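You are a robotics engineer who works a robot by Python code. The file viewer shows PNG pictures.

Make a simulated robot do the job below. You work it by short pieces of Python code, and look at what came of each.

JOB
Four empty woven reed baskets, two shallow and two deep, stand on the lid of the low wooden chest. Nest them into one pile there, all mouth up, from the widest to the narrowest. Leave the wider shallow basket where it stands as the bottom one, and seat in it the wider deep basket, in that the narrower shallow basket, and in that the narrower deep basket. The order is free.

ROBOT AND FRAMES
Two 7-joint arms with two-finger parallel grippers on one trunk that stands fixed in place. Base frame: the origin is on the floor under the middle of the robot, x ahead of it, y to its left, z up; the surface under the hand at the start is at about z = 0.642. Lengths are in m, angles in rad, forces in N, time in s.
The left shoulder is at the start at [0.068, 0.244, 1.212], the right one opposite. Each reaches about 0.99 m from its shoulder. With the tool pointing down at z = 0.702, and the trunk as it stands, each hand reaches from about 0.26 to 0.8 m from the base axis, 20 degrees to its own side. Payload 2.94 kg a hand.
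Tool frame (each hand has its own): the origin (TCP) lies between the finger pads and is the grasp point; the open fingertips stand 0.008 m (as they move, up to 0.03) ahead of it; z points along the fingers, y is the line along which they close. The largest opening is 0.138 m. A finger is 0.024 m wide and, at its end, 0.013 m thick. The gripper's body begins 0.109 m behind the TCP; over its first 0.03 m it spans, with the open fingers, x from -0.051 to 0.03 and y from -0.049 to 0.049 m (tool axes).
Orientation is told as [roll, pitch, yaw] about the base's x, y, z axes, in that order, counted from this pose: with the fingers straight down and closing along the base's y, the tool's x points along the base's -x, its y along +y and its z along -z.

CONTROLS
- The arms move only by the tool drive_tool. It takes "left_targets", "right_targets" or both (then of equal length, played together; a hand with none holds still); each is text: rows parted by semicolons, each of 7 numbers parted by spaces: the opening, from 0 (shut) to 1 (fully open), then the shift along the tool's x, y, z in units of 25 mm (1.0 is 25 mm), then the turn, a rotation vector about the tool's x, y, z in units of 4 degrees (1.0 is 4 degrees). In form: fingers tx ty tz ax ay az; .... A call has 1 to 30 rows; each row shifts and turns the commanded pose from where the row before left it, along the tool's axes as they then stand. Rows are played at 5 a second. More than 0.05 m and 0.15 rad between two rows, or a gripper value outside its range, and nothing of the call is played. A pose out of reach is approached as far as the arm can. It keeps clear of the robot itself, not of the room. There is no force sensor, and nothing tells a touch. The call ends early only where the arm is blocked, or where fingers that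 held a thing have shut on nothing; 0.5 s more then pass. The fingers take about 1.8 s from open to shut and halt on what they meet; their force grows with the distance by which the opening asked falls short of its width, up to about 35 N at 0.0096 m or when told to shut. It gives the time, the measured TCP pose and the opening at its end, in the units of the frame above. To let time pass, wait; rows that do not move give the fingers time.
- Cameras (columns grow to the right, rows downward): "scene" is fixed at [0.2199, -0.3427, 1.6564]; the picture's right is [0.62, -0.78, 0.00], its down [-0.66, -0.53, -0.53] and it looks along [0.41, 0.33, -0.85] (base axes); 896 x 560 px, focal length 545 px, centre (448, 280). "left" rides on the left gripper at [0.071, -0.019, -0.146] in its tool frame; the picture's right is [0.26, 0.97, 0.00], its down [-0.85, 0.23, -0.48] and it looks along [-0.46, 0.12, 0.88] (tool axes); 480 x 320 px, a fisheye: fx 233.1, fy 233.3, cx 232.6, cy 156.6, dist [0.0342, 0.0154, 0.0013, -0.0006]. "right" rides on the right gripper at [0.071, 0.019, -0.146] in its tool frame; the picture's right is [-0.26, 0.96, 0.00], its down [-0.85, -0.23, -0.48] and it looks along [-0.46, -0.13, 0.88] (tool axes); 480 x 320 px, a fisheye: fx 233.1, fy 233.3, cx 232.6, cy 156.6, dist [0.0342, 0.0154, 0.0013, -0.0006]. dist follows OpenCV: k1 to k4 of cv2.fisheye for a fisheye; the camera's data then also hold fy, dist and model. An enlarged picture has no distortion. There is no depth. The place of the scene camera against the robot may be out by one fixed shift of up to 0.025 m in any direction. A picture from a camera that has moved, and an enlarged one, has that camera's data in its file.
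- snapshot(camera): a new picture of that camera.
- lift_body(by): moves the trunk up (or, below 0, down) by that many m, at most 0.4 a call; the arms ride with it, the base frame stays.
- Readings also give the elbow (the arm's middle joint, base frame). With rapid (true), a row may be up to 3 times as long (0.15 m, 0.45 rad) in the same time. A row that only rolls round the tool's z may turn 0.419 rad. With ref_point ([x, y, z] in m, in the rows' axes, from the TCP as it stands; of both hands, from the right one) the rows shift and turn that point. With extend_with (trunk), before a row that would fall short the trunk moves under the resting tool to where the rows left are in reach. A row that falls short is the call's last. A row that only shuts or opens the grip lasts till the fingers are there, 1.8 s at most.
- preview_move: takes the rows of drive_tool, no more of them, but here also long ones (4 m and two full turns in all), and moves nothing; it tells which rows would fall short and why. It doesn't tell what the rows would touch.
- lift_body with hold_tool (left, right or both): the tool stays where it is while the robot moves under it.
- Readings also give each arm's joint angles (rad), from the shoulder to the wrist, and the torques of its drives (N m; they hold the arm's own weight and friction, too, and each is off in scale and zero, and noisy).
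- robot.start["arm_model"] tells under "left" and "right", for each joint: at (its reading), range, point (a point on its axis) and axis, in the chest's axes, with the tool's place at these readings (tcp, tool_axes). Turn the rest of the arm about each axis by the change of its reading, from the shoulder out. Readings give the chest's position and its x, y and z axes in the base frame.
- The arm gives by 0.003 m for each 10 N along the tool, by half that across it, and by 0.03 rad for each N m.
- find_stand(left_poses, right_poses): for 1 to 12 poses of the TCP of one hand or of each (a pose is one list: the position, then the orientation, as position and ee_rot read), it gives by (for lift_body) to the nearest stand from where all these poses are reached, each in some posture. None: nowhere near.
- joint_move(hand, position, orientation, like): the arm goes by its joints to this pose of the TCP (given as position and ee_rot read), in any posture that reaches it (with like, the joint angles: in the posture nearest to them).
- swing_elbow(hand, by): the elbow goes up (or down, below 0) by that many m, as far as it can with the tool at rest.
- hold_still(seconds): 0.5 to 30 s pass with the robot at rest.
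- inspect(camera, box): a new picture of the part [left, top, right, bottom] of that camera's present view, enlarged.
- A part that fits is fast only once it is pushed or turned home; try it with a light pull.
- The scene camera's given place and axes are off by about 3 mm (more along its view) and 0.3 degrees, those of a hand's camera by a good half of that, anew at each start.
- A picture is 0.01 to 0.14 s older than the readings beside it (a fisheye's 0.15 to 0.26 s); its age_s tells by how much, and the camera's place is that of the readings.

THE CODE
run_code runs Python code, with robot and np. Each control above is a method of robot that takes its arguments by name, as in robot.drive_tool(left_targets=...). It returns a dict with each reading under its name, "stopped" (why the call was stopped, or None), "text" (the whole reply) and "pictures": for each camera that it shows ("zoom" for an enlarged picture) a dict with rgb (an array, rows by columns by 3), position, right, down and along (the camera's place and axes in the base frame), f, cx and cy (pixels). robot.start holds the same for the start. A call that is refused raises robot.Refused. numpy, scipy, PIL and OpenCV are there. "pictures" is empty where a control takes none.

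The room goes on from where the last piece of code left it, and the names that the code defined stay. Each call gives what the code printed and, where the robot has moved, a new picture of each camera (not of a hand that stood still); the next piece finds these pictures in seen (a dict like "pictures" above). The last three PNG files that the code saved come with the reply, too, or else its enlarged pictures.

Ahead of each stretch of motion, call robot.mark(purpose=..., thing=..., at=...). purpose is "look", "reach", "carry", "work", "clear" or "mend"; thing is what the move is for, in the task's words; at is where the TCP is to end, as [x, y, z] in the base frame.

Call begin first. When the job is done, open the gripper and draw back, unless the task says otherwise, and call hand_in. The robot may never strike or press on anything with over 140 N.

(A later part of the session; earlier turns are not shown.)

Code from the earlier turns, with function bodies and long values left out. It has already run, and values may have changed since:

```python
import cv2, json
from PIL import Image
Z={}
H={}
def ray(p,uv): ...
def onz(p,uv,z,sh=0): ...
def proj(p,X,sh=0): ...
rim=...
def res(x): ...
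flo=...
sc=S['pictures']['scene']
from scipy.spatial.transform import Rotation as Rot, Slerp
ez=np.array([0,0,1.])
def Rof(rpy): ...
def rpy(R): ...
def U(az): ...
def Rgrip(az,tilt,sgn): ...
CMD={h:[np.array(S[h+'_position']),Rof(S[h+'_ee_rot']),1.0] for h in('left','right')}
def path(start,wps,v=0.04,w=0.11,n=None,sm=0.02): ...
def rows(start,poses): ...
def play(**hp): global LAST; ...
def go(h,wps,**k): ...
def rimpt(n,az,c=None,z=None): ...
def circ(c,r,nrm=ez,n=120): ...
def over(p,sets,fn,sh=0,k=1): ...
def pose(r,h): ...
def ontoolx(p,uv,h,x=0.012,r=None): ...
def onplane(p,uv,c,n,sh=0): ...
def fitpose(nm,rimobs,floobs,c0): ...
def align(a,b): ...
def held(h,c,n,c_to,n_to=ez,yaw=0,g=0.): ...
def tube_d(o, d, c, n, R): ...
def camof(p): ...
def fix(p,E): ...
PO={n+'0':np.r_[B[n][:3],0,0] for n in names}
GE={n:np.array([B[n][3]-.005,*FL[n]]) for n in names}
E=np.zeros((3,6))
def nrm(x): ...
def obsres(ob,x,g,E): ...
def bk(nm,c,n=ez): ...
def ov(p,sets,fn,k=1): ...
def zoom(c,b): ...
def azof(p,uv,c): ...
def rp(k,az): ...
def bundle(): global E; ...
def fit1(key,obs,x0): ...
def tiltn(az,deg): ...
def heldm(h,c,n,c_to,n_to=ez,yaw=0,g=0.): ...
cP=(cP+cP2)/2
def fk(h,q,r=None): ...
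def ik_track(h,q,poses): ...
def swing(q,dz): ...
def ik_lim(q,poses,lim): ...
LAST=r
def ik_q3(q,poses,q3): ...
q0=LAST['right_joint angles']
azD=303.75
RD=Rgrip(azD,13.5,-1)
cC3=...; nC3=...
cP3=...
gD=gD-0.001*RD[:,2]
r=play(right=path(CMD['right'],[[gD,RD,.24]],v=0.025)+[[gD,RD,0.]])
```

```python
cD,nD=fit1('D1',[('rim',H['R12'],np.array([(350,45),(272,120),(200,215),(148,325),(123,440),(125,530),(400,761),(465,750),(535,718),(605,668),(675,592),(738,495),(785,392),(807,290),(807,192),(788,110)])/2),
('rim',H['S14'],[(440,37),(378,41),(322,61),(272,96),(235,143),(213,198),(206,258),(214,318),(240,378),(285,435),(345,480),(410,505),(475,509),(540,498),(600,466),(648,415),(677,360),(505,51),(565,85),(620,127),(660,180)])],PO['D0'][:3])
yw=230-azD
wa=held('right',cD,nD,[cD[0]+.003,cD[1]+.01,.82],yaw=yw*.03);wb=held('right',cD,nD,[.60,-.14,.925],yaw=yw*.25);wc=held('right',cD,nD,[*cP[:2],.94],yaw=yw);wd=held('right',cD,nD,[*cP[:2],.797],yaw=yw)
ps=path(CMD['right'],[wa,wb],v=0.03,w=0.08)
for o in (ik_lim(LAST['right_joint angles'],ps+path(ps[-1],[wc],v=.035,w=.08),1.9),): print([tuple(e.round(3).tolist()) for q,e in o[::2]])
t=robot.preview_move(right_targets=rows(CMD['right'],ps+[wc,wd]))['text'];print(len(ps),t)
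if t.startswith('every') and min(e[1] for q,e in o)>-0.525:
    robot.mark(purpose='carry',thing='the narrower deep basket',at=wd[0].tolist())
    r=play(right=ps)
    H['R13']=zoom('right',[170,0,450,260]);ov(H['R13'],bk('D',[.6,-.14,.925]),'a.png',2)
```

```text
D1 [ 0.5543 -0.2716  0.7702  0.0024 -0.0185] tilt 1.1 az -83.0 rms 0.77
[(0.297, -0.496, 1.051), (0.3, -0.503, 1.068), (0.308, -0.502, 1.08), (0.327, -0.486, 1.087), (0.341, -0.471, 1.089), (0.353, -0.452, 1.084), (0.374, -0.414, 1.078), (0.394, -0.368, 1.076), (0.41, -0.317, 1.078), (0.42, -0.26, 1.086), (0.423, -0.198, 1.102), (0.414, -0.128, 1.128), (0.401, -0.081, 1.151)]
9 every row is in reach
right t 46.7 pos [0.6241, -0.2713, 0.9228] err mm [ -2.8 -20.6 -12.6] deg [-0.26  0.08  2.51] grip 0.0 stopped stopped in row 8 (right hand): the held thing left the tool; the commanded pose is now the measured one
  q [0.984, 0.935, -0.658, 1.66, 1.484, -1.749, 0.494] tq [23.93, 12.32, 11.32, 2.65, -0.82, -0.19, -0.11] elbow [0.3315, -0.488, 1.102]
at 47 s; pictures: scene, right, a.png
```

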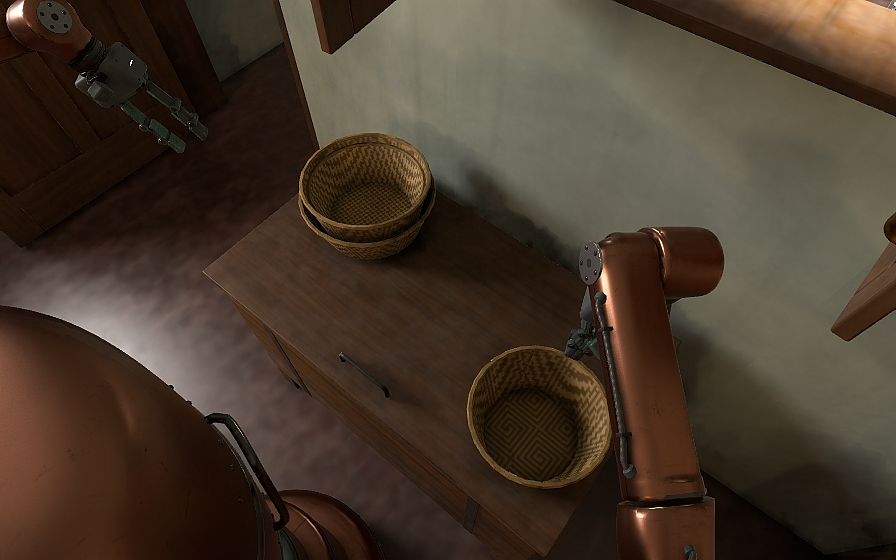

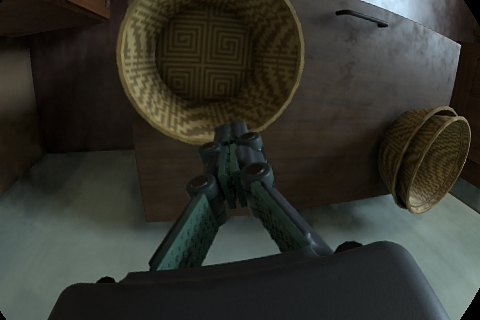

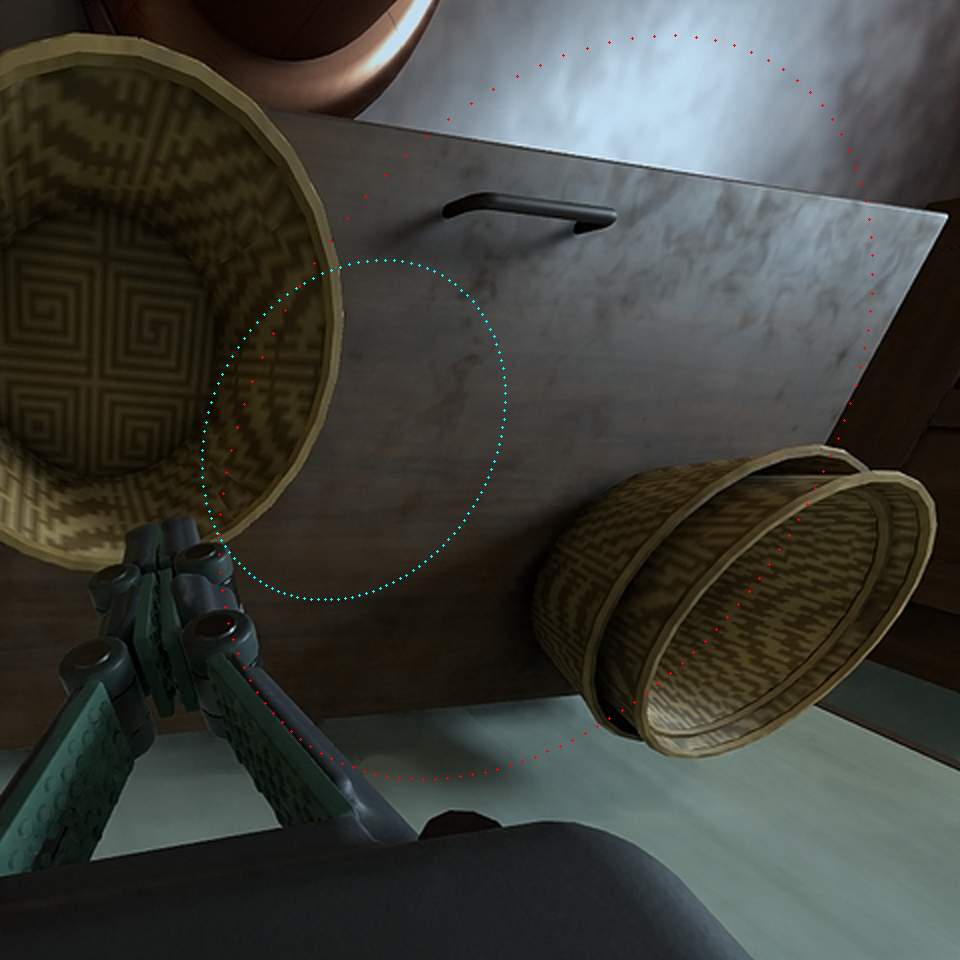

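```python
CMD['right']=[*pose(LAST,'right'),0.]
H['S15']=zoom('scene',[450,335,630,505]);ov(H['S15'],bk('D',cD,nD),'b.png')
H['R14']=zoom('right',[105,0,315,170]);ov(H['R14'],bk('D',cD,nD),'a.png',2)
im=H['R12']['rgb'][230:380,30:180];Image.fromarray(cv2.resize(np.clip(im*2.2,0,255).astype('uint8'),None,fx=6,fy=6,interpolation=cv2.INTER_CUBIC)).save('c.png')
```

```text
at 47 s; pictures: b.png, a.png, c.png
```

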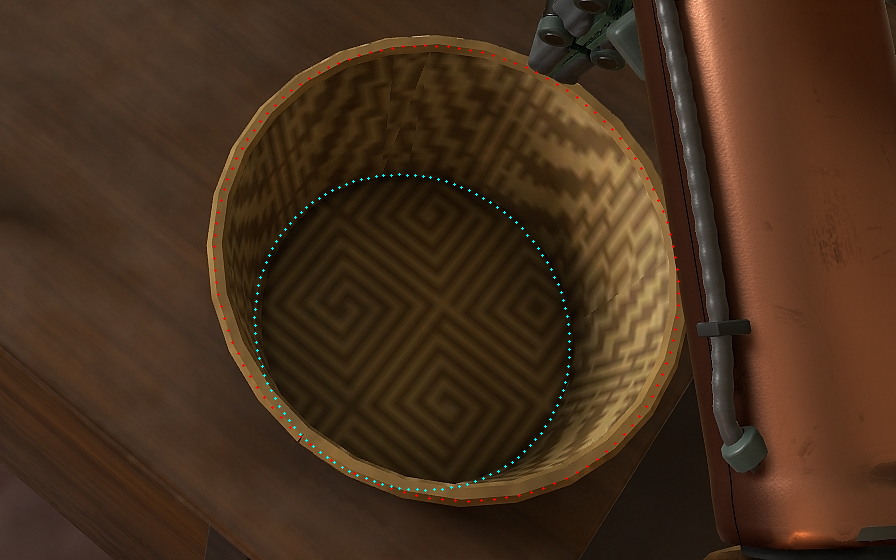

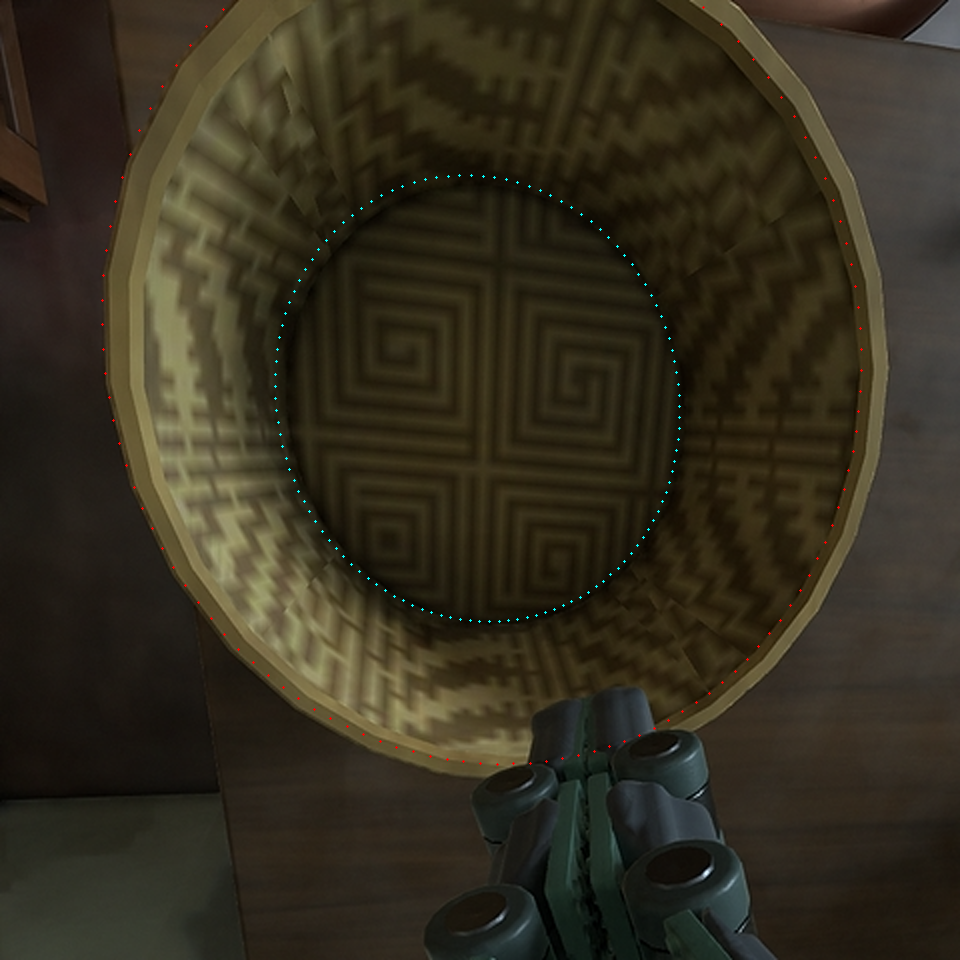

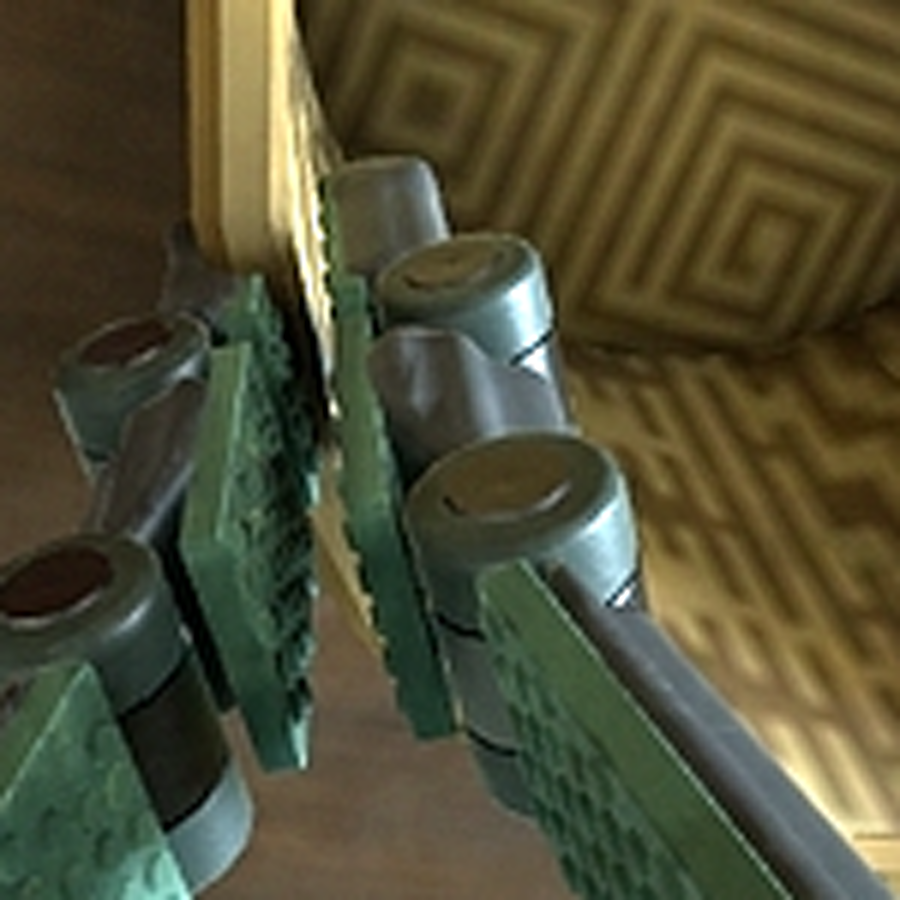

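```python
c0s,_=fit1('D0',[('rim',Z['D'],rim['D'][0][2]),('flo',Z['D'],flo['D'])],PO['D0'][:3])
c2s,n2s=fit1('D2',[('rim',H['S15'],[(432,35),(372,41),(315,62),(265,100),(231,148),(212,202),(207,260),(217,322),(245,382),(290,436),(350,479),(415,502),(480,506),(545,494),(605,460),(653,408),(680,350),(497,45),(615,117),(655,170)])],cD)
def seam(p,uv,c): return azof(p,uv,c)[0]
cD=np.r_[PO['D0'][:2]+(onz(fix(H['S15'],E),proj(fix(H['S15'],E),c2s),.7689)[0]-onz(fix(Z['D'],E),proj(fix(Z['D'],E),c0s),.7689)[0])[:2],.7689]
print(cD,seam(H['S15'],[(299,441)],cD))
PO['D2']=np.r_[cD,0,0]
azD=float(seam(H['S15'],[(299,441)],cD)[0])+145.5
RD=Rgrip(azD,14,-1);gD=rp('D2',azD)-.0025*U(azD)+.001*RD[:,2]
ps=path(CMD['right'],[[gD-.09*RD[:,2]-.02*U(azD),Rgrip(azD-6,14,-1),.33],[gD-.055*RD[:,2],RD,.33]],v=.03,w=.12)
o=ik_lim(LAST['right_joint angles'],ps+[[gD,RD,0]],1.85);print([tuple(e.round(3).tolist()) for q,e in o[::2]])
t=robot.preview_move(right_targets=rows(CMD['right'],ps+[[gD,RD,.3]]))['text'];print(azD,len(ps),t)
if t.startswith('every') and min(e[1] for q,e in o)>-0.52:
    robot.mark(purpose='mend',thing='the narrower deep basket',at=gD.tolist())
    r=play(right=ps)
    H['R15']=zoom('right',[180,0,460,280]);ov(H['R15'],bk('D',cD)+[[gD]],'a.png',2)
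```

```text
D0 [ 0.5491 -0.2698  0.7693 -0.0018  0.0065] tilt 0.4 az 106.0 rms 0.47
D2 [ 0.5568 -0.2704  0.7668 -0.0056 -0.0132] tilt 0.8 az -113.0 rms 0.22
[ 0.55606083 -0.2709271   0.7689    ] [177.9]
[(0.332, -0.489, 1.105), (0.333, -0.488, 1.105), (0.342, -0.476, 1.1), (0.354, -0.456, 1.091), (0.349, -0.445, 1.063)]
323.4 8 every row is in reach
right t 48.8 pos [0.6573, -0.3469, 0.8182] err mm [-1.7  0.5 -3.1] deg [-0.05  0.22  0.06] grip 0.0454 stopped None
  q [1.023, 0.817, -0.794, 1.185, 1.405, -1.71, -0.466] tq [26.17, 13.64, 9.07, 3.27, -0.99, -0.37, -0.15] elbow [0.3575, -0.4494, 1.0845]
at 49 s; pictures: scene, right, a.png
```

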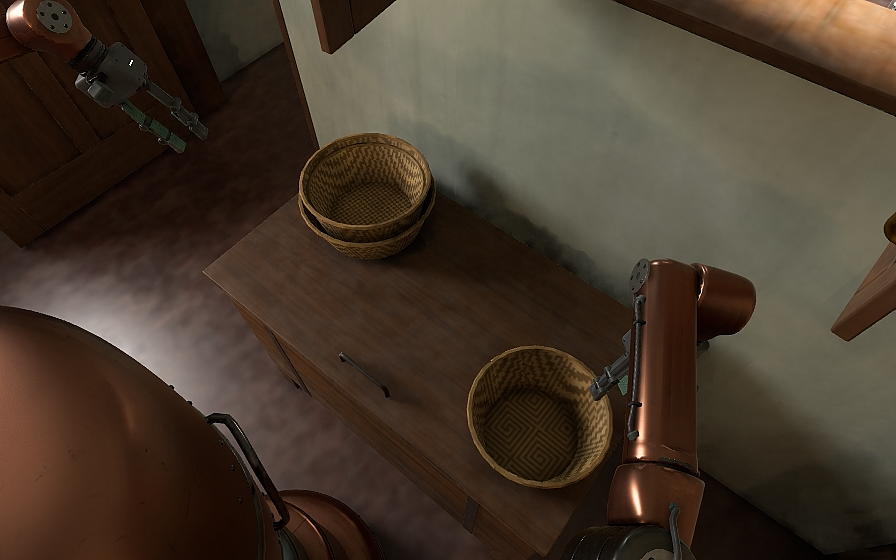

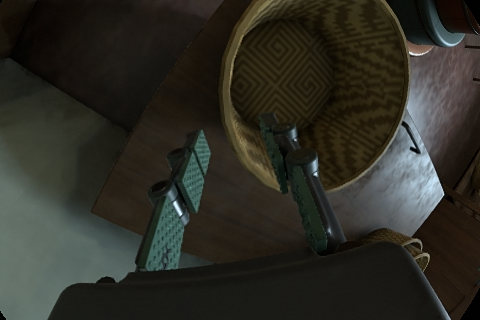

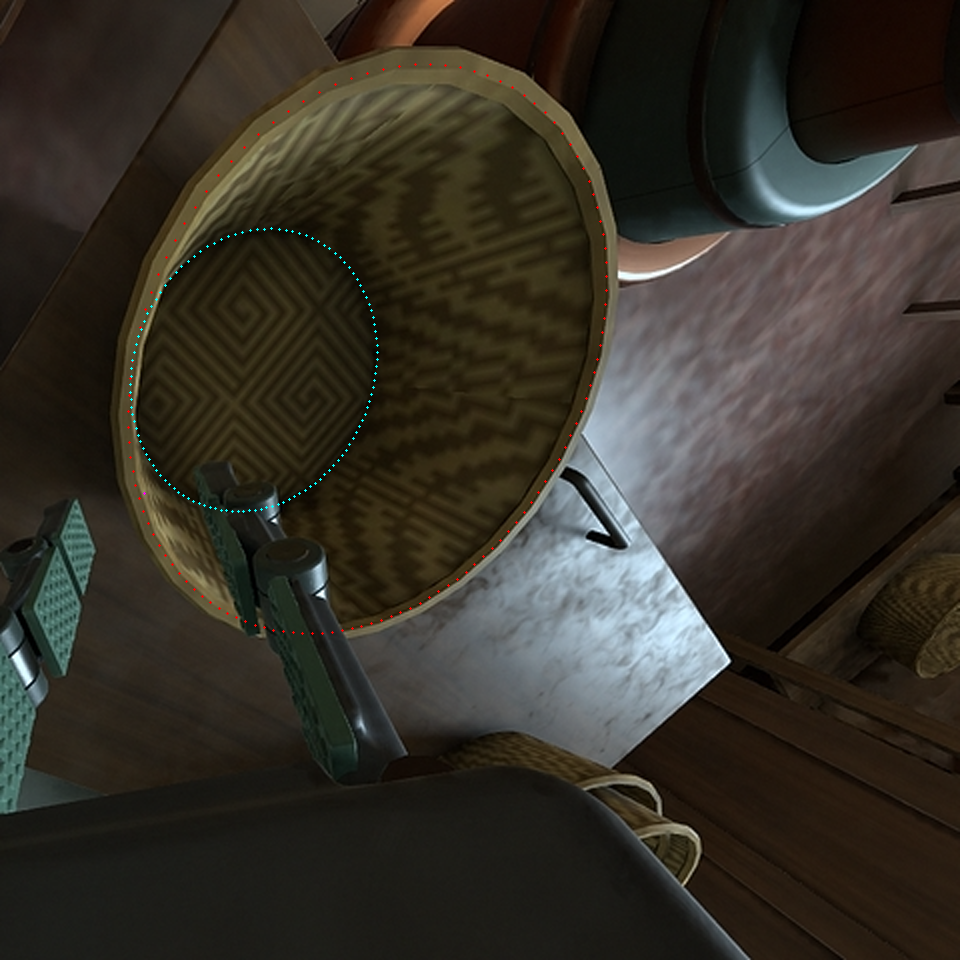

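```python
gD=gD+0.003*U(azD)+0.001*ez
robot.mark(purpose='mend',thing='the narrower deep basket',at=gD.tolist())
r=play(right=path(CMD['right'],[[gD,RD,.22]],v=0.025)+[[gD,RD,.085],[gD,RD,0.]])
H['R16']=zoom('right',[170,0,450,260]);ov(H['R16'],bk('D',cD),'a.png',2)
p=zoom('right',[180,90,280,190]);Image.fromarray(cv2.resize(np.clip(p['rgb']*1.8,0,255).astype('uint8'),None,fx=2,fy=2,interpolation=cv2.INTER_CUBIC)).save('b.png')
H['S16']=zoom('scene',[550,365,650,445]);ov(H['S16'],bk('D',cD),'c.png')
```

```text
right t 51.5 pos [0.6511, -0.3405, 0.7676] err mm [ 0.4  0.7 -1.3] deg [ 0.02 -0.26 -0.06] grip 0.0088 stopped None
  q [0.969, 0.777, -0.813, 1.157, 1.36, -1.632, -0.485] tq [26.34, 13.52, 9.44, 3.53, -0.9, -0.44, -0.15] elbow [0.3514, -0.4437, 1.0618]
at 52 s; pictures: scene, right, a.png, b.png, c.png
```

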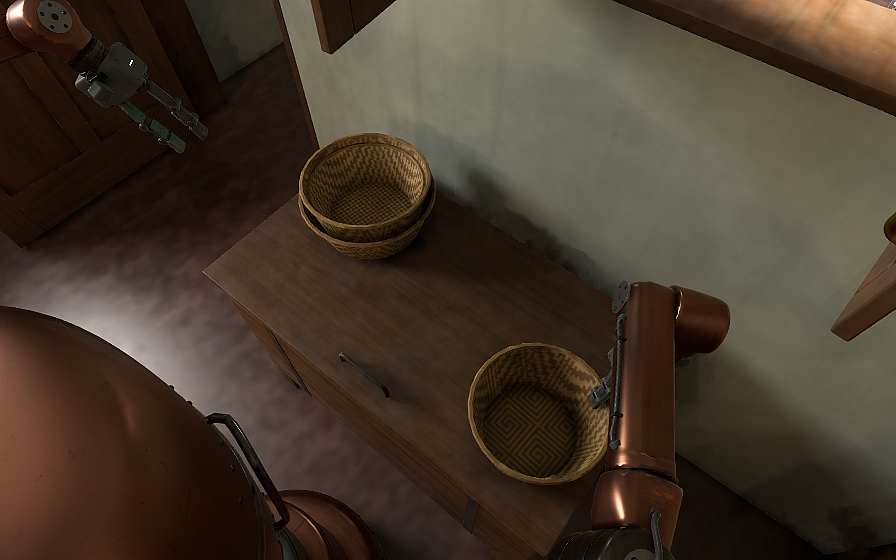

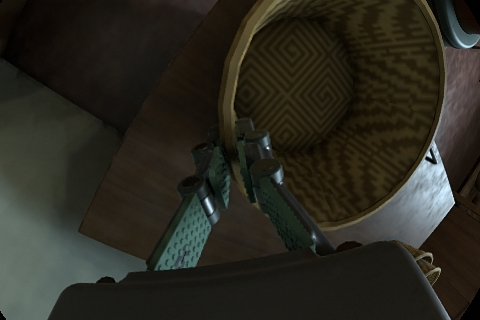

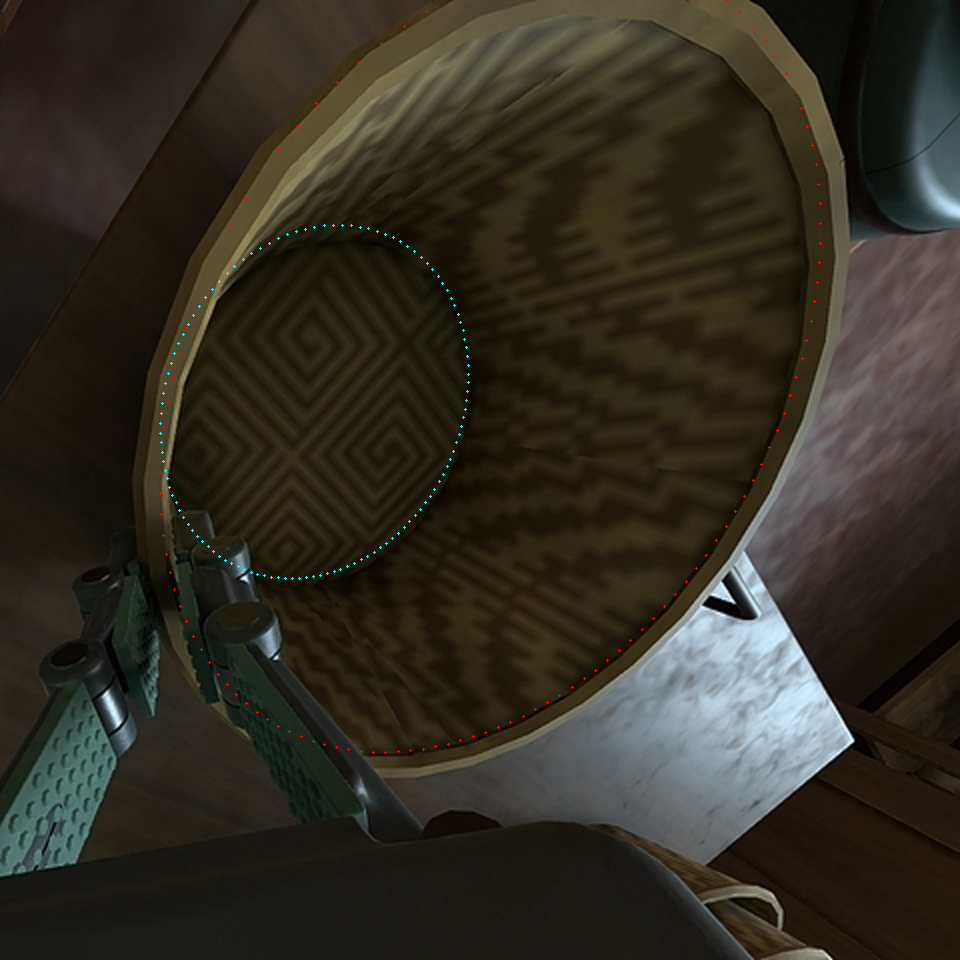

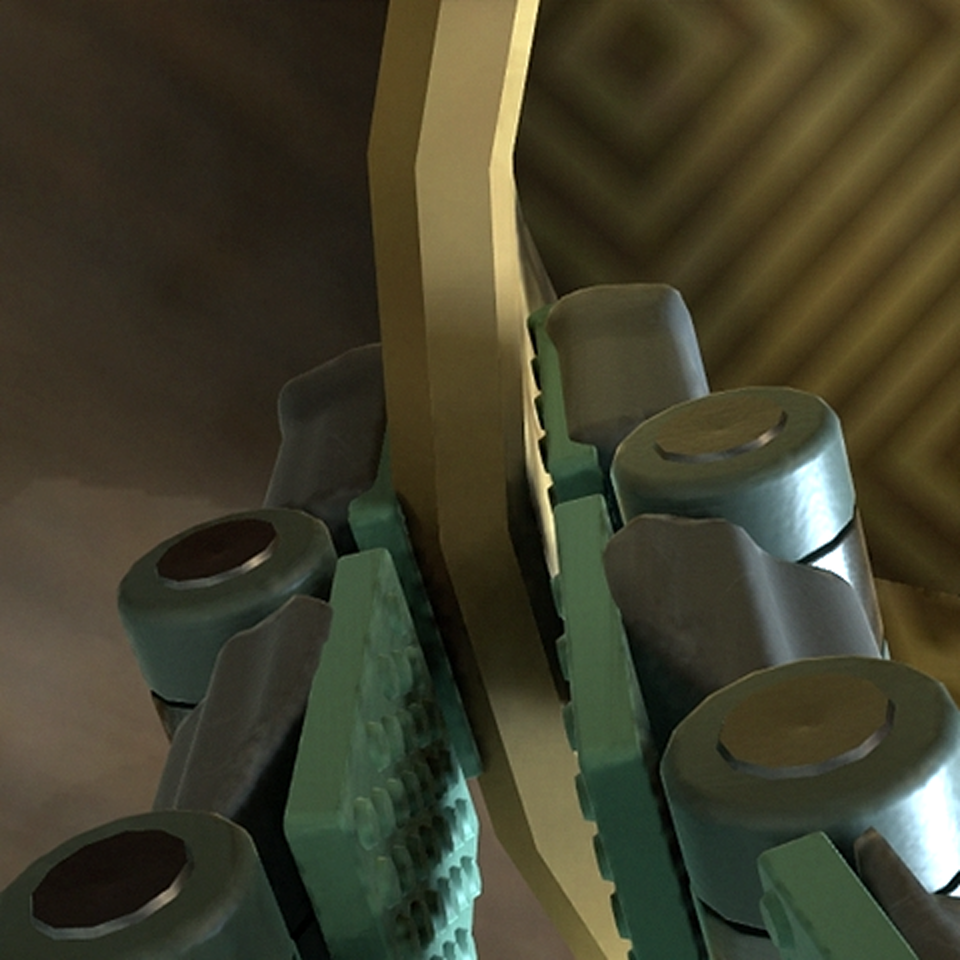

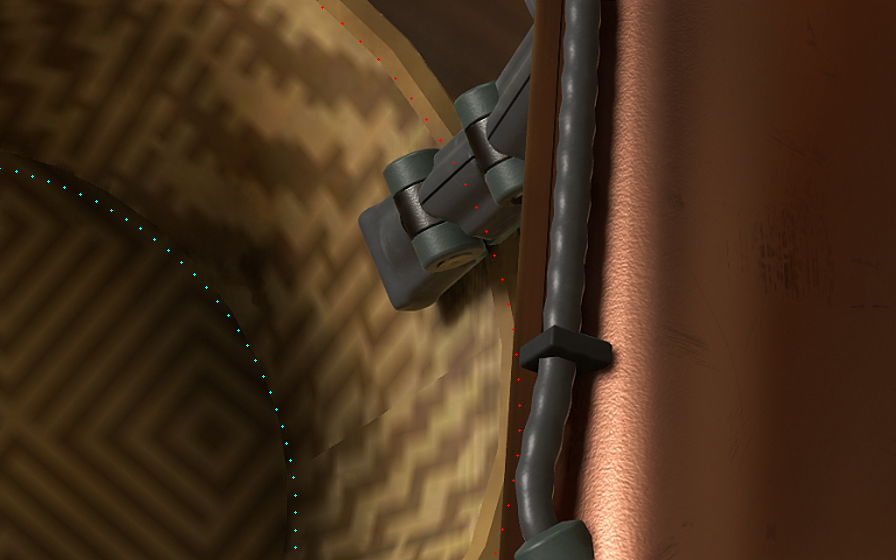

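```python
oR16=np.array([(360,47),(275,130),(197,245),(147,370),(133,490),(140,560),(395,778),(470,770),(542,740),(618,685),(697,603),(770,500),(822,385),(848,275),(845,160),(817,76),(770,17)])/2
cD,nD=fit1('D3',[('rim',H['R16'],oR16)],cD)
yw=230-azD
wa=held('right',cD,nD,[cD[0]+.002,cD[1]+.006,.822],yaw=yw*.02);wb=held('right',cD,nD,[.63,-.09,.935],yaw=yw*.35);wc=held('right',cD,nD,[*cP[:2],.94],yaw=yw);wd=held('right',cD,nD,[*cP[:2],.805],yaw=yw)
robot.mark(purpose='carry',thing='the narrower deep basket',at=wd[0].tolist())
r=go('right',[wa],v=.018)
```

```text
D3 [ 0.5624 -0.2703  0.7727  0.0029 -0.0069] tilt 0.4 az -68.0 rms 0.47
right t 53.0 pos [0.6515, -0.3396, 0.8187] err mm [ 1.1 -1.5 -0.3] deg [0.09 0.22 0.15] grip 0.0088 stopped None
  q [0.995, 0.826, -0.773, 1.248, 1.395, -1.712, -0.396] tq [27.18, 13.93, 10.57, 3.68, -0.7, -0.64, -0.22] elbow [0.3523, -0.4556, 1.0802]
at 53 s; pictures: scene, right
```

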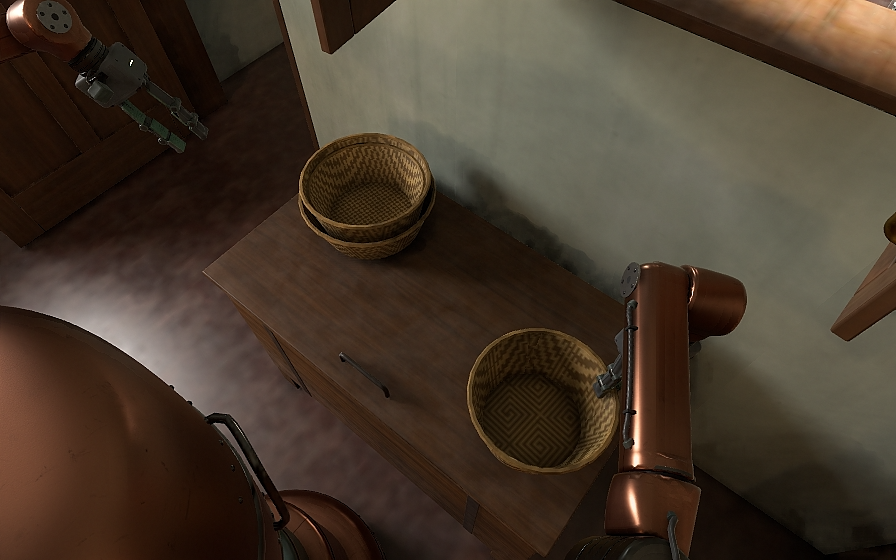

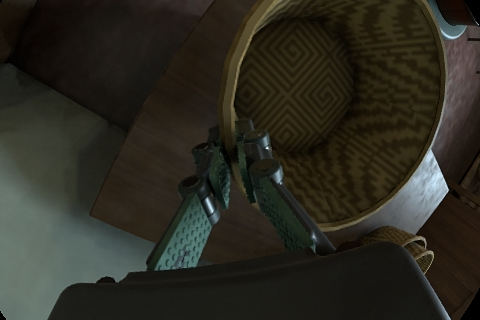

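```python
wc[0][2]-=0.007
ps=path(CMD['right'],[wb,wc],v=0.033,w=0.09)
o=ik_lim(LAST['right_joint angles'],ps,1.85);print([tuple(e.round(3).tolist()) for q,e in o[::3]])
t=robot.preview_move(right_targets=rows(CMD['right'],ps+[wd]))['text'];print(len(ps),t)
if t.startswith('every') and min(e[1] for q,e in o)>-0.52:
    r=play(right=ps)
    sets=bk('D',[*cP[:2],.933])+bk('B',cP)[:1]+bk('C',cC3,nC3)[:1]
    H['R17']=zoom('right',[170,0,450,260]);ov(H['R17'],sets,'a.png',2)
    H['L13']=zoom('left',[20,0,220,150]);ov(H['L13'],sets,'b.png',2)
```

```text
[(0.35, -0.456, 1.082), (0.364, -0.447, 1.099), (0.381, -0.421, 1.102), (0.397, -0.38, 1.091), (0.413, -0.321, 1.085), (0.423, -0.241, 1.09), (0.415, -0.138, 1.115)]
21 every row is in reach
right t 57.7 pos [0.673, 0.223, 0.9297] err mm [-1.4 -2.3 -0.3] deg [ 0.14  0.34 -0.05] grip 0.0088 stopped None
  q [1.48, -0.077, -0.892, 0.88, 1.028, -1.503, 1.819] tq [28.27, 5.44, 8.17, 4.95, -1.36, 0.44, -0.27] elbow [0.4025, -0.0923, 1.1349]
at 58 s; pictures: scene, right, a.png, b.png
```

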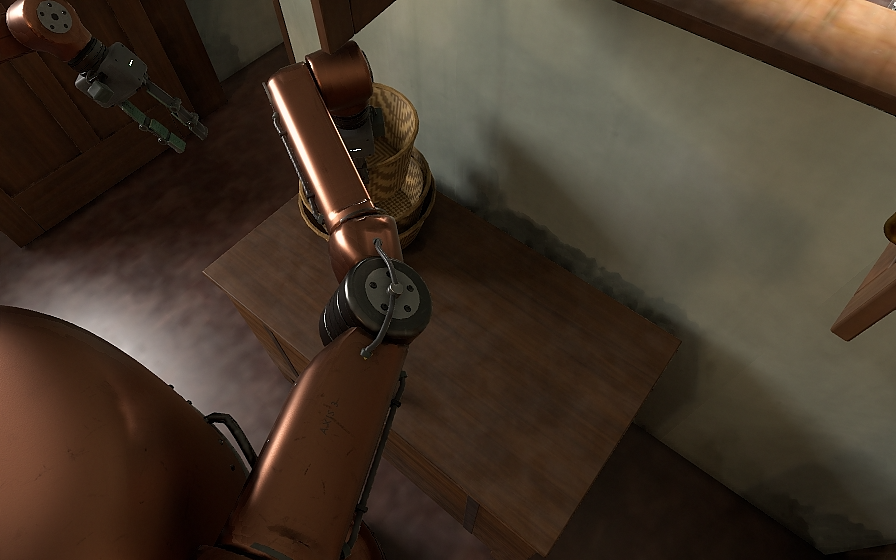

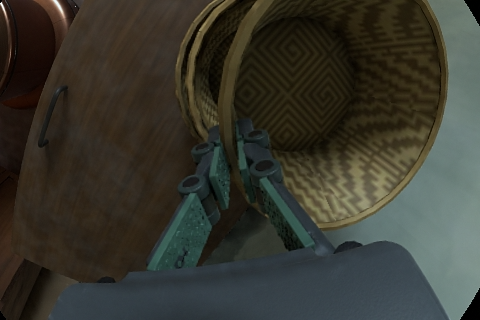

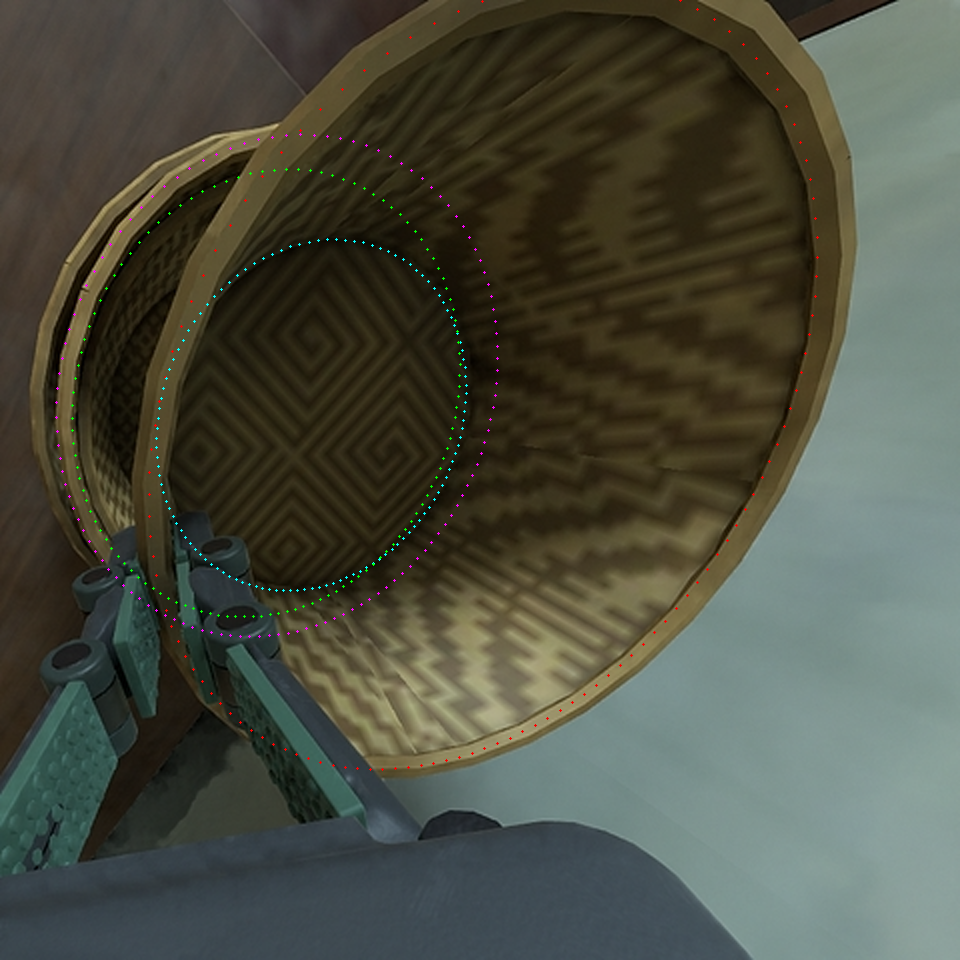

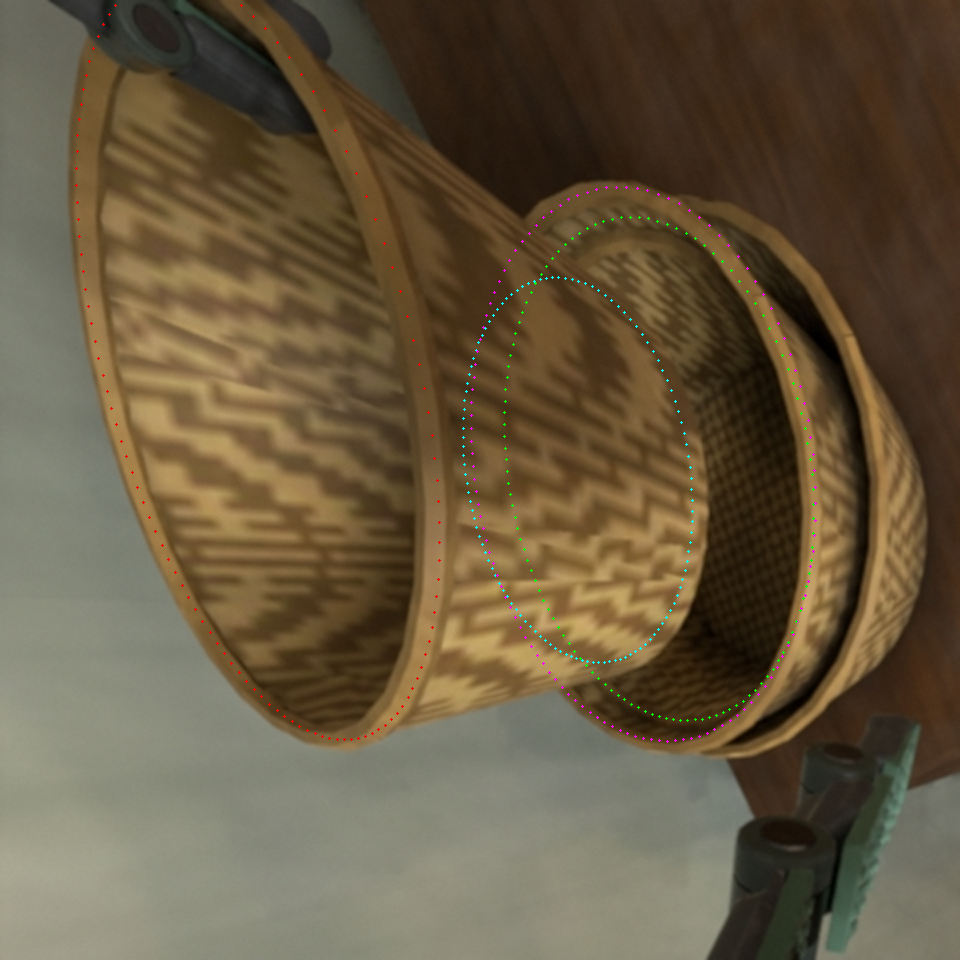

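```python
p=zoom('scene',[260,0,420,110]);Image.fromarray(np.clip(p['rgb']*1.6,0,255).astype('uint8')).save('a.png')
print(LAST['chest position'])
cD,nD=fit1('D4',[('rim',H['R17'],np.array([(360,45),(275,127),(197,245),(147,370),(133,490),(140,560),(400,779),(475,770),(548,740),(622,685),(700,603),(775,497),(828,378),(857,245),(850,150),(820,70),(772,12)])/2),
('rim',H['L13'],np.array([(82,55),(69,140),(69,240),(86,370),(122,500),(170,605),(225,688),(275,735),(335,750),(380,738),(415,700),(438,630),(448,530),(443,410),(418,275),(375,155),(325,60),(275,0)])/2)],[*cP[:2],.933])
t,R=pose(LAST,'right');X=(circ(cD,GE['D'][0],nD,720)-t)@R;print('bead in tool',X[np.linalg.norm(X,axis=1).argmin()].round(4))
cP5,_=fit1('B5',[('rim',H['R17'],np.array([(215,143),(175,165),(140,195),(108,238),(81,290),(62,345),(56,410),(62,470),(80,525)])/2),
('rim',H['L13'],np.array([(528,215),(565,188),(605,180),(650,186),(700,213),(745,265),(780,330),(805,410),(815,490),(812,580),(797,655),(767,710),(725,745),(680,755),(630,745),(585,718),(555,690)])/2)],cP)
for z in(.815,.805,.797):
    w=heldm('right',cD,nD,[*cP[:2],z]);o=[]
    for zz in(.03,.015,0):
        P=w[0]+w[1]@[0,-.0174,zz]-cP;o.append((np.hypot(*P[:2]).round(4),P[2].round(4)))
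    print(z,o)
```

```text
[0.0265, 0.0004, 1.2004]
D4 [ 0.751   0.3086  0.933  -0.0154 -0.0257] tilt 1.7 az -121.0 rms 0.62
bead in tool [ 0.0004 -0.0018 -0.0003]
B5 [0.7532 0.3131 0.779  0.0387 0.0124] tilt 2.3 az 18.0 rms 0.36
0.815 [(np.float64(0.1267), np.float64(0.0038)), (np.float64(0.1298), np.float64(0.0184)), (np.float64(0.1328), np.float64(0.0331))]
0.805 [(np.float64(0.1267), np.float64(-0.0062)), (np.float64(0.1298), np.float64(0.0084)), (np.float64(0.1328), np.float64(0.0231))]
0.797 [(np.float64(0.1267), np.float64(-0.0142)), (np.float64(0.1298), np.float64(0.0004)), (np.float64(0.1328), np.float64(0.0151))]
at 58 s; pictures: a.png
```

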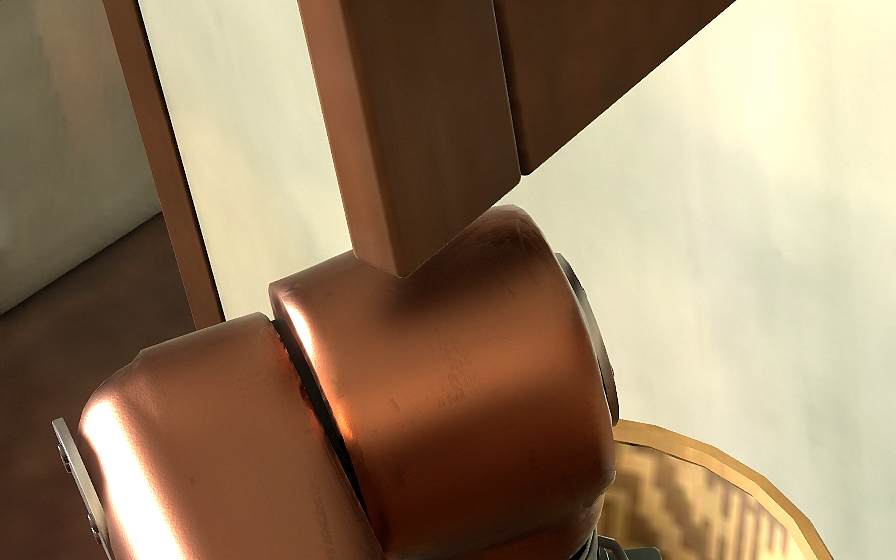

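```python
ct=np.r_[0.7512,0.3105,.806]+.002*U(50)
nt=tiltn(30,1.2)
wd=heldm('right',cD,nD,ct,nt);wm=[wd[0]+.055*ez,wd[1],0.]
robot.mark(purpose='carry',thing='the narrower deep basket',at=wd[0].tolist())
r=go('right',[wm,wd],v=.017)
sets=bk('D',ct,nt)+bk('B',cP3)[:1]+bk('A',PO['A0'][:3])[:1]
H['R18']=zoom('right',[170,0,450,260]);ov(H['R18'],sets,'a.png',2)
H['S18']=zoom('scene',[340,115,450,260]);ov(H['S18'],sets,'b.png')
now=robot.snapshot(camera='scene')['pictures']['scene']['rgb']
Image.fromarray(cv2.resize(np.hstack([sc['rgb'][0:70,300:410],now[0:70,300:410]]),None,fx=5,fy=5,interpolation=cv2.INTER_CUBIC)).save('c.png')
```

```text
right t 60.6 pos [0.6725, 0.2261, 0.8077] err mm [-2.  -0.4 -0.7] deg [ 0.16 -0.09  0.08] grip 0.0088 stopped None
  q [1.566, -0.239, -1.417, 0.414, 1.541, -1.152, 1.649] tq [26.89, 7.5, 3.73, -0.49, -1.06, -0.01, -0.23] elbow [0.3687, -0.0324, 1.1379]
at 61 s; pictures: scene, right, a.png, b.png, c.png
```

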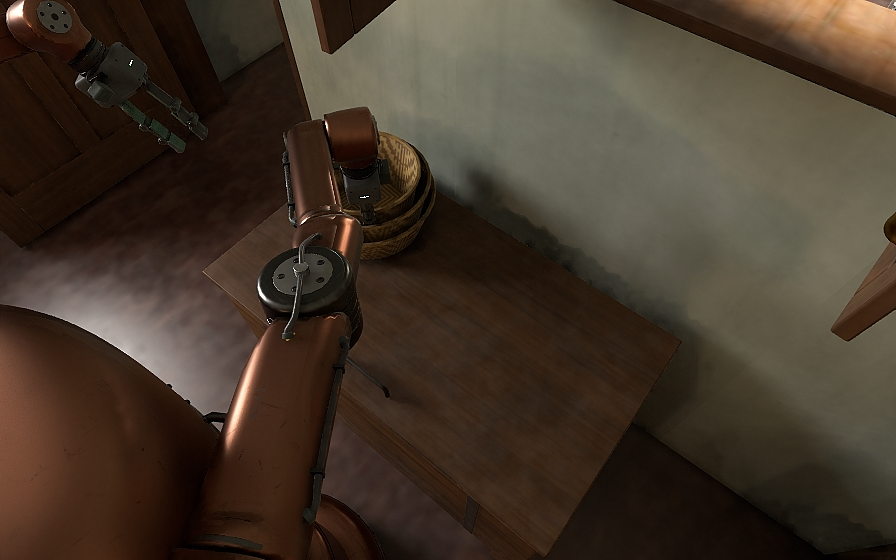

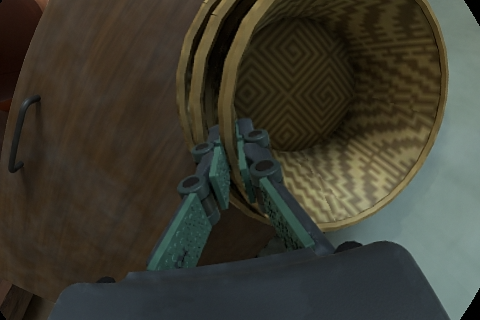

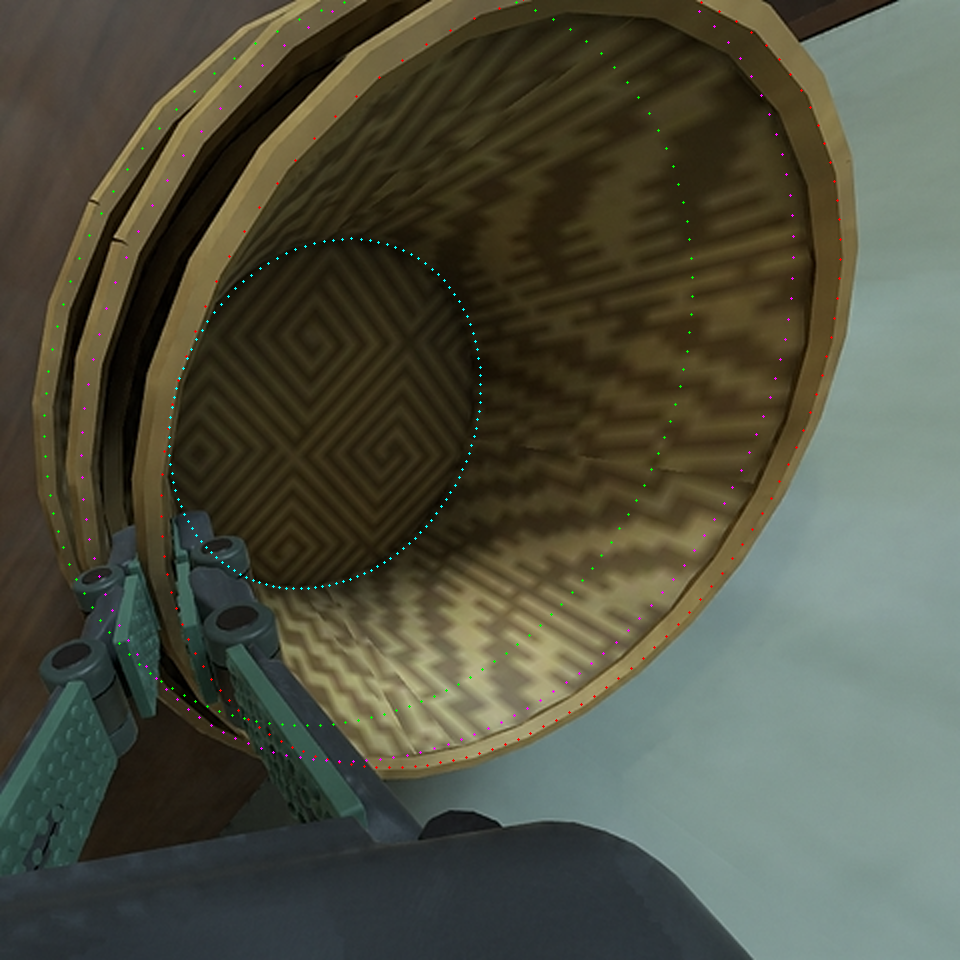

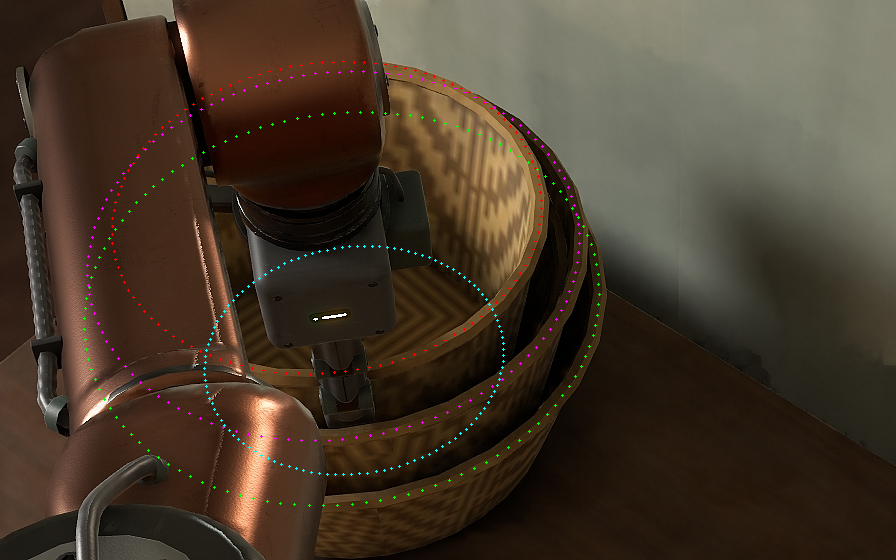

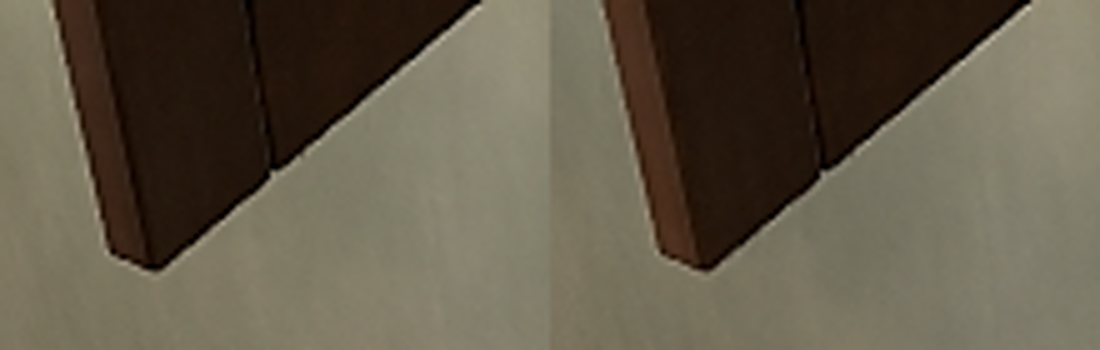

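```python
p0,Rr,_=CMD['right']
robot.mark(purpose='clear',thing='the narrower deep basket',at=p0.tolist())
r=play(right=[[p0,Rr,.105]])
H['R19']=zoom('right',[170,0,450,260]);ov(H['R19'],sets,'a.png',2)
H['L19']=zoom('left',[70,0,220,130]);ov(H['L19'],sets,'b.png',2)
```

```text
right t 62.3 pos [0.6738, 0.225, 0.8087] err mm [-0.7 -1.5  0.3] deg [ 0.25 -0.17  0.08] grip 0.0149 stopped None
  q [1.567, -0.253, -1.408, 0.382, 1.543, -1.155, 1.628] tq [26.52, 6.91, 3.26, -1.07, -1.09, -0.18, -0.25] elbow [0.3634, -0.0287, 1.1392]
at 62 s; pictures: scene, right, a.png, b.png
```

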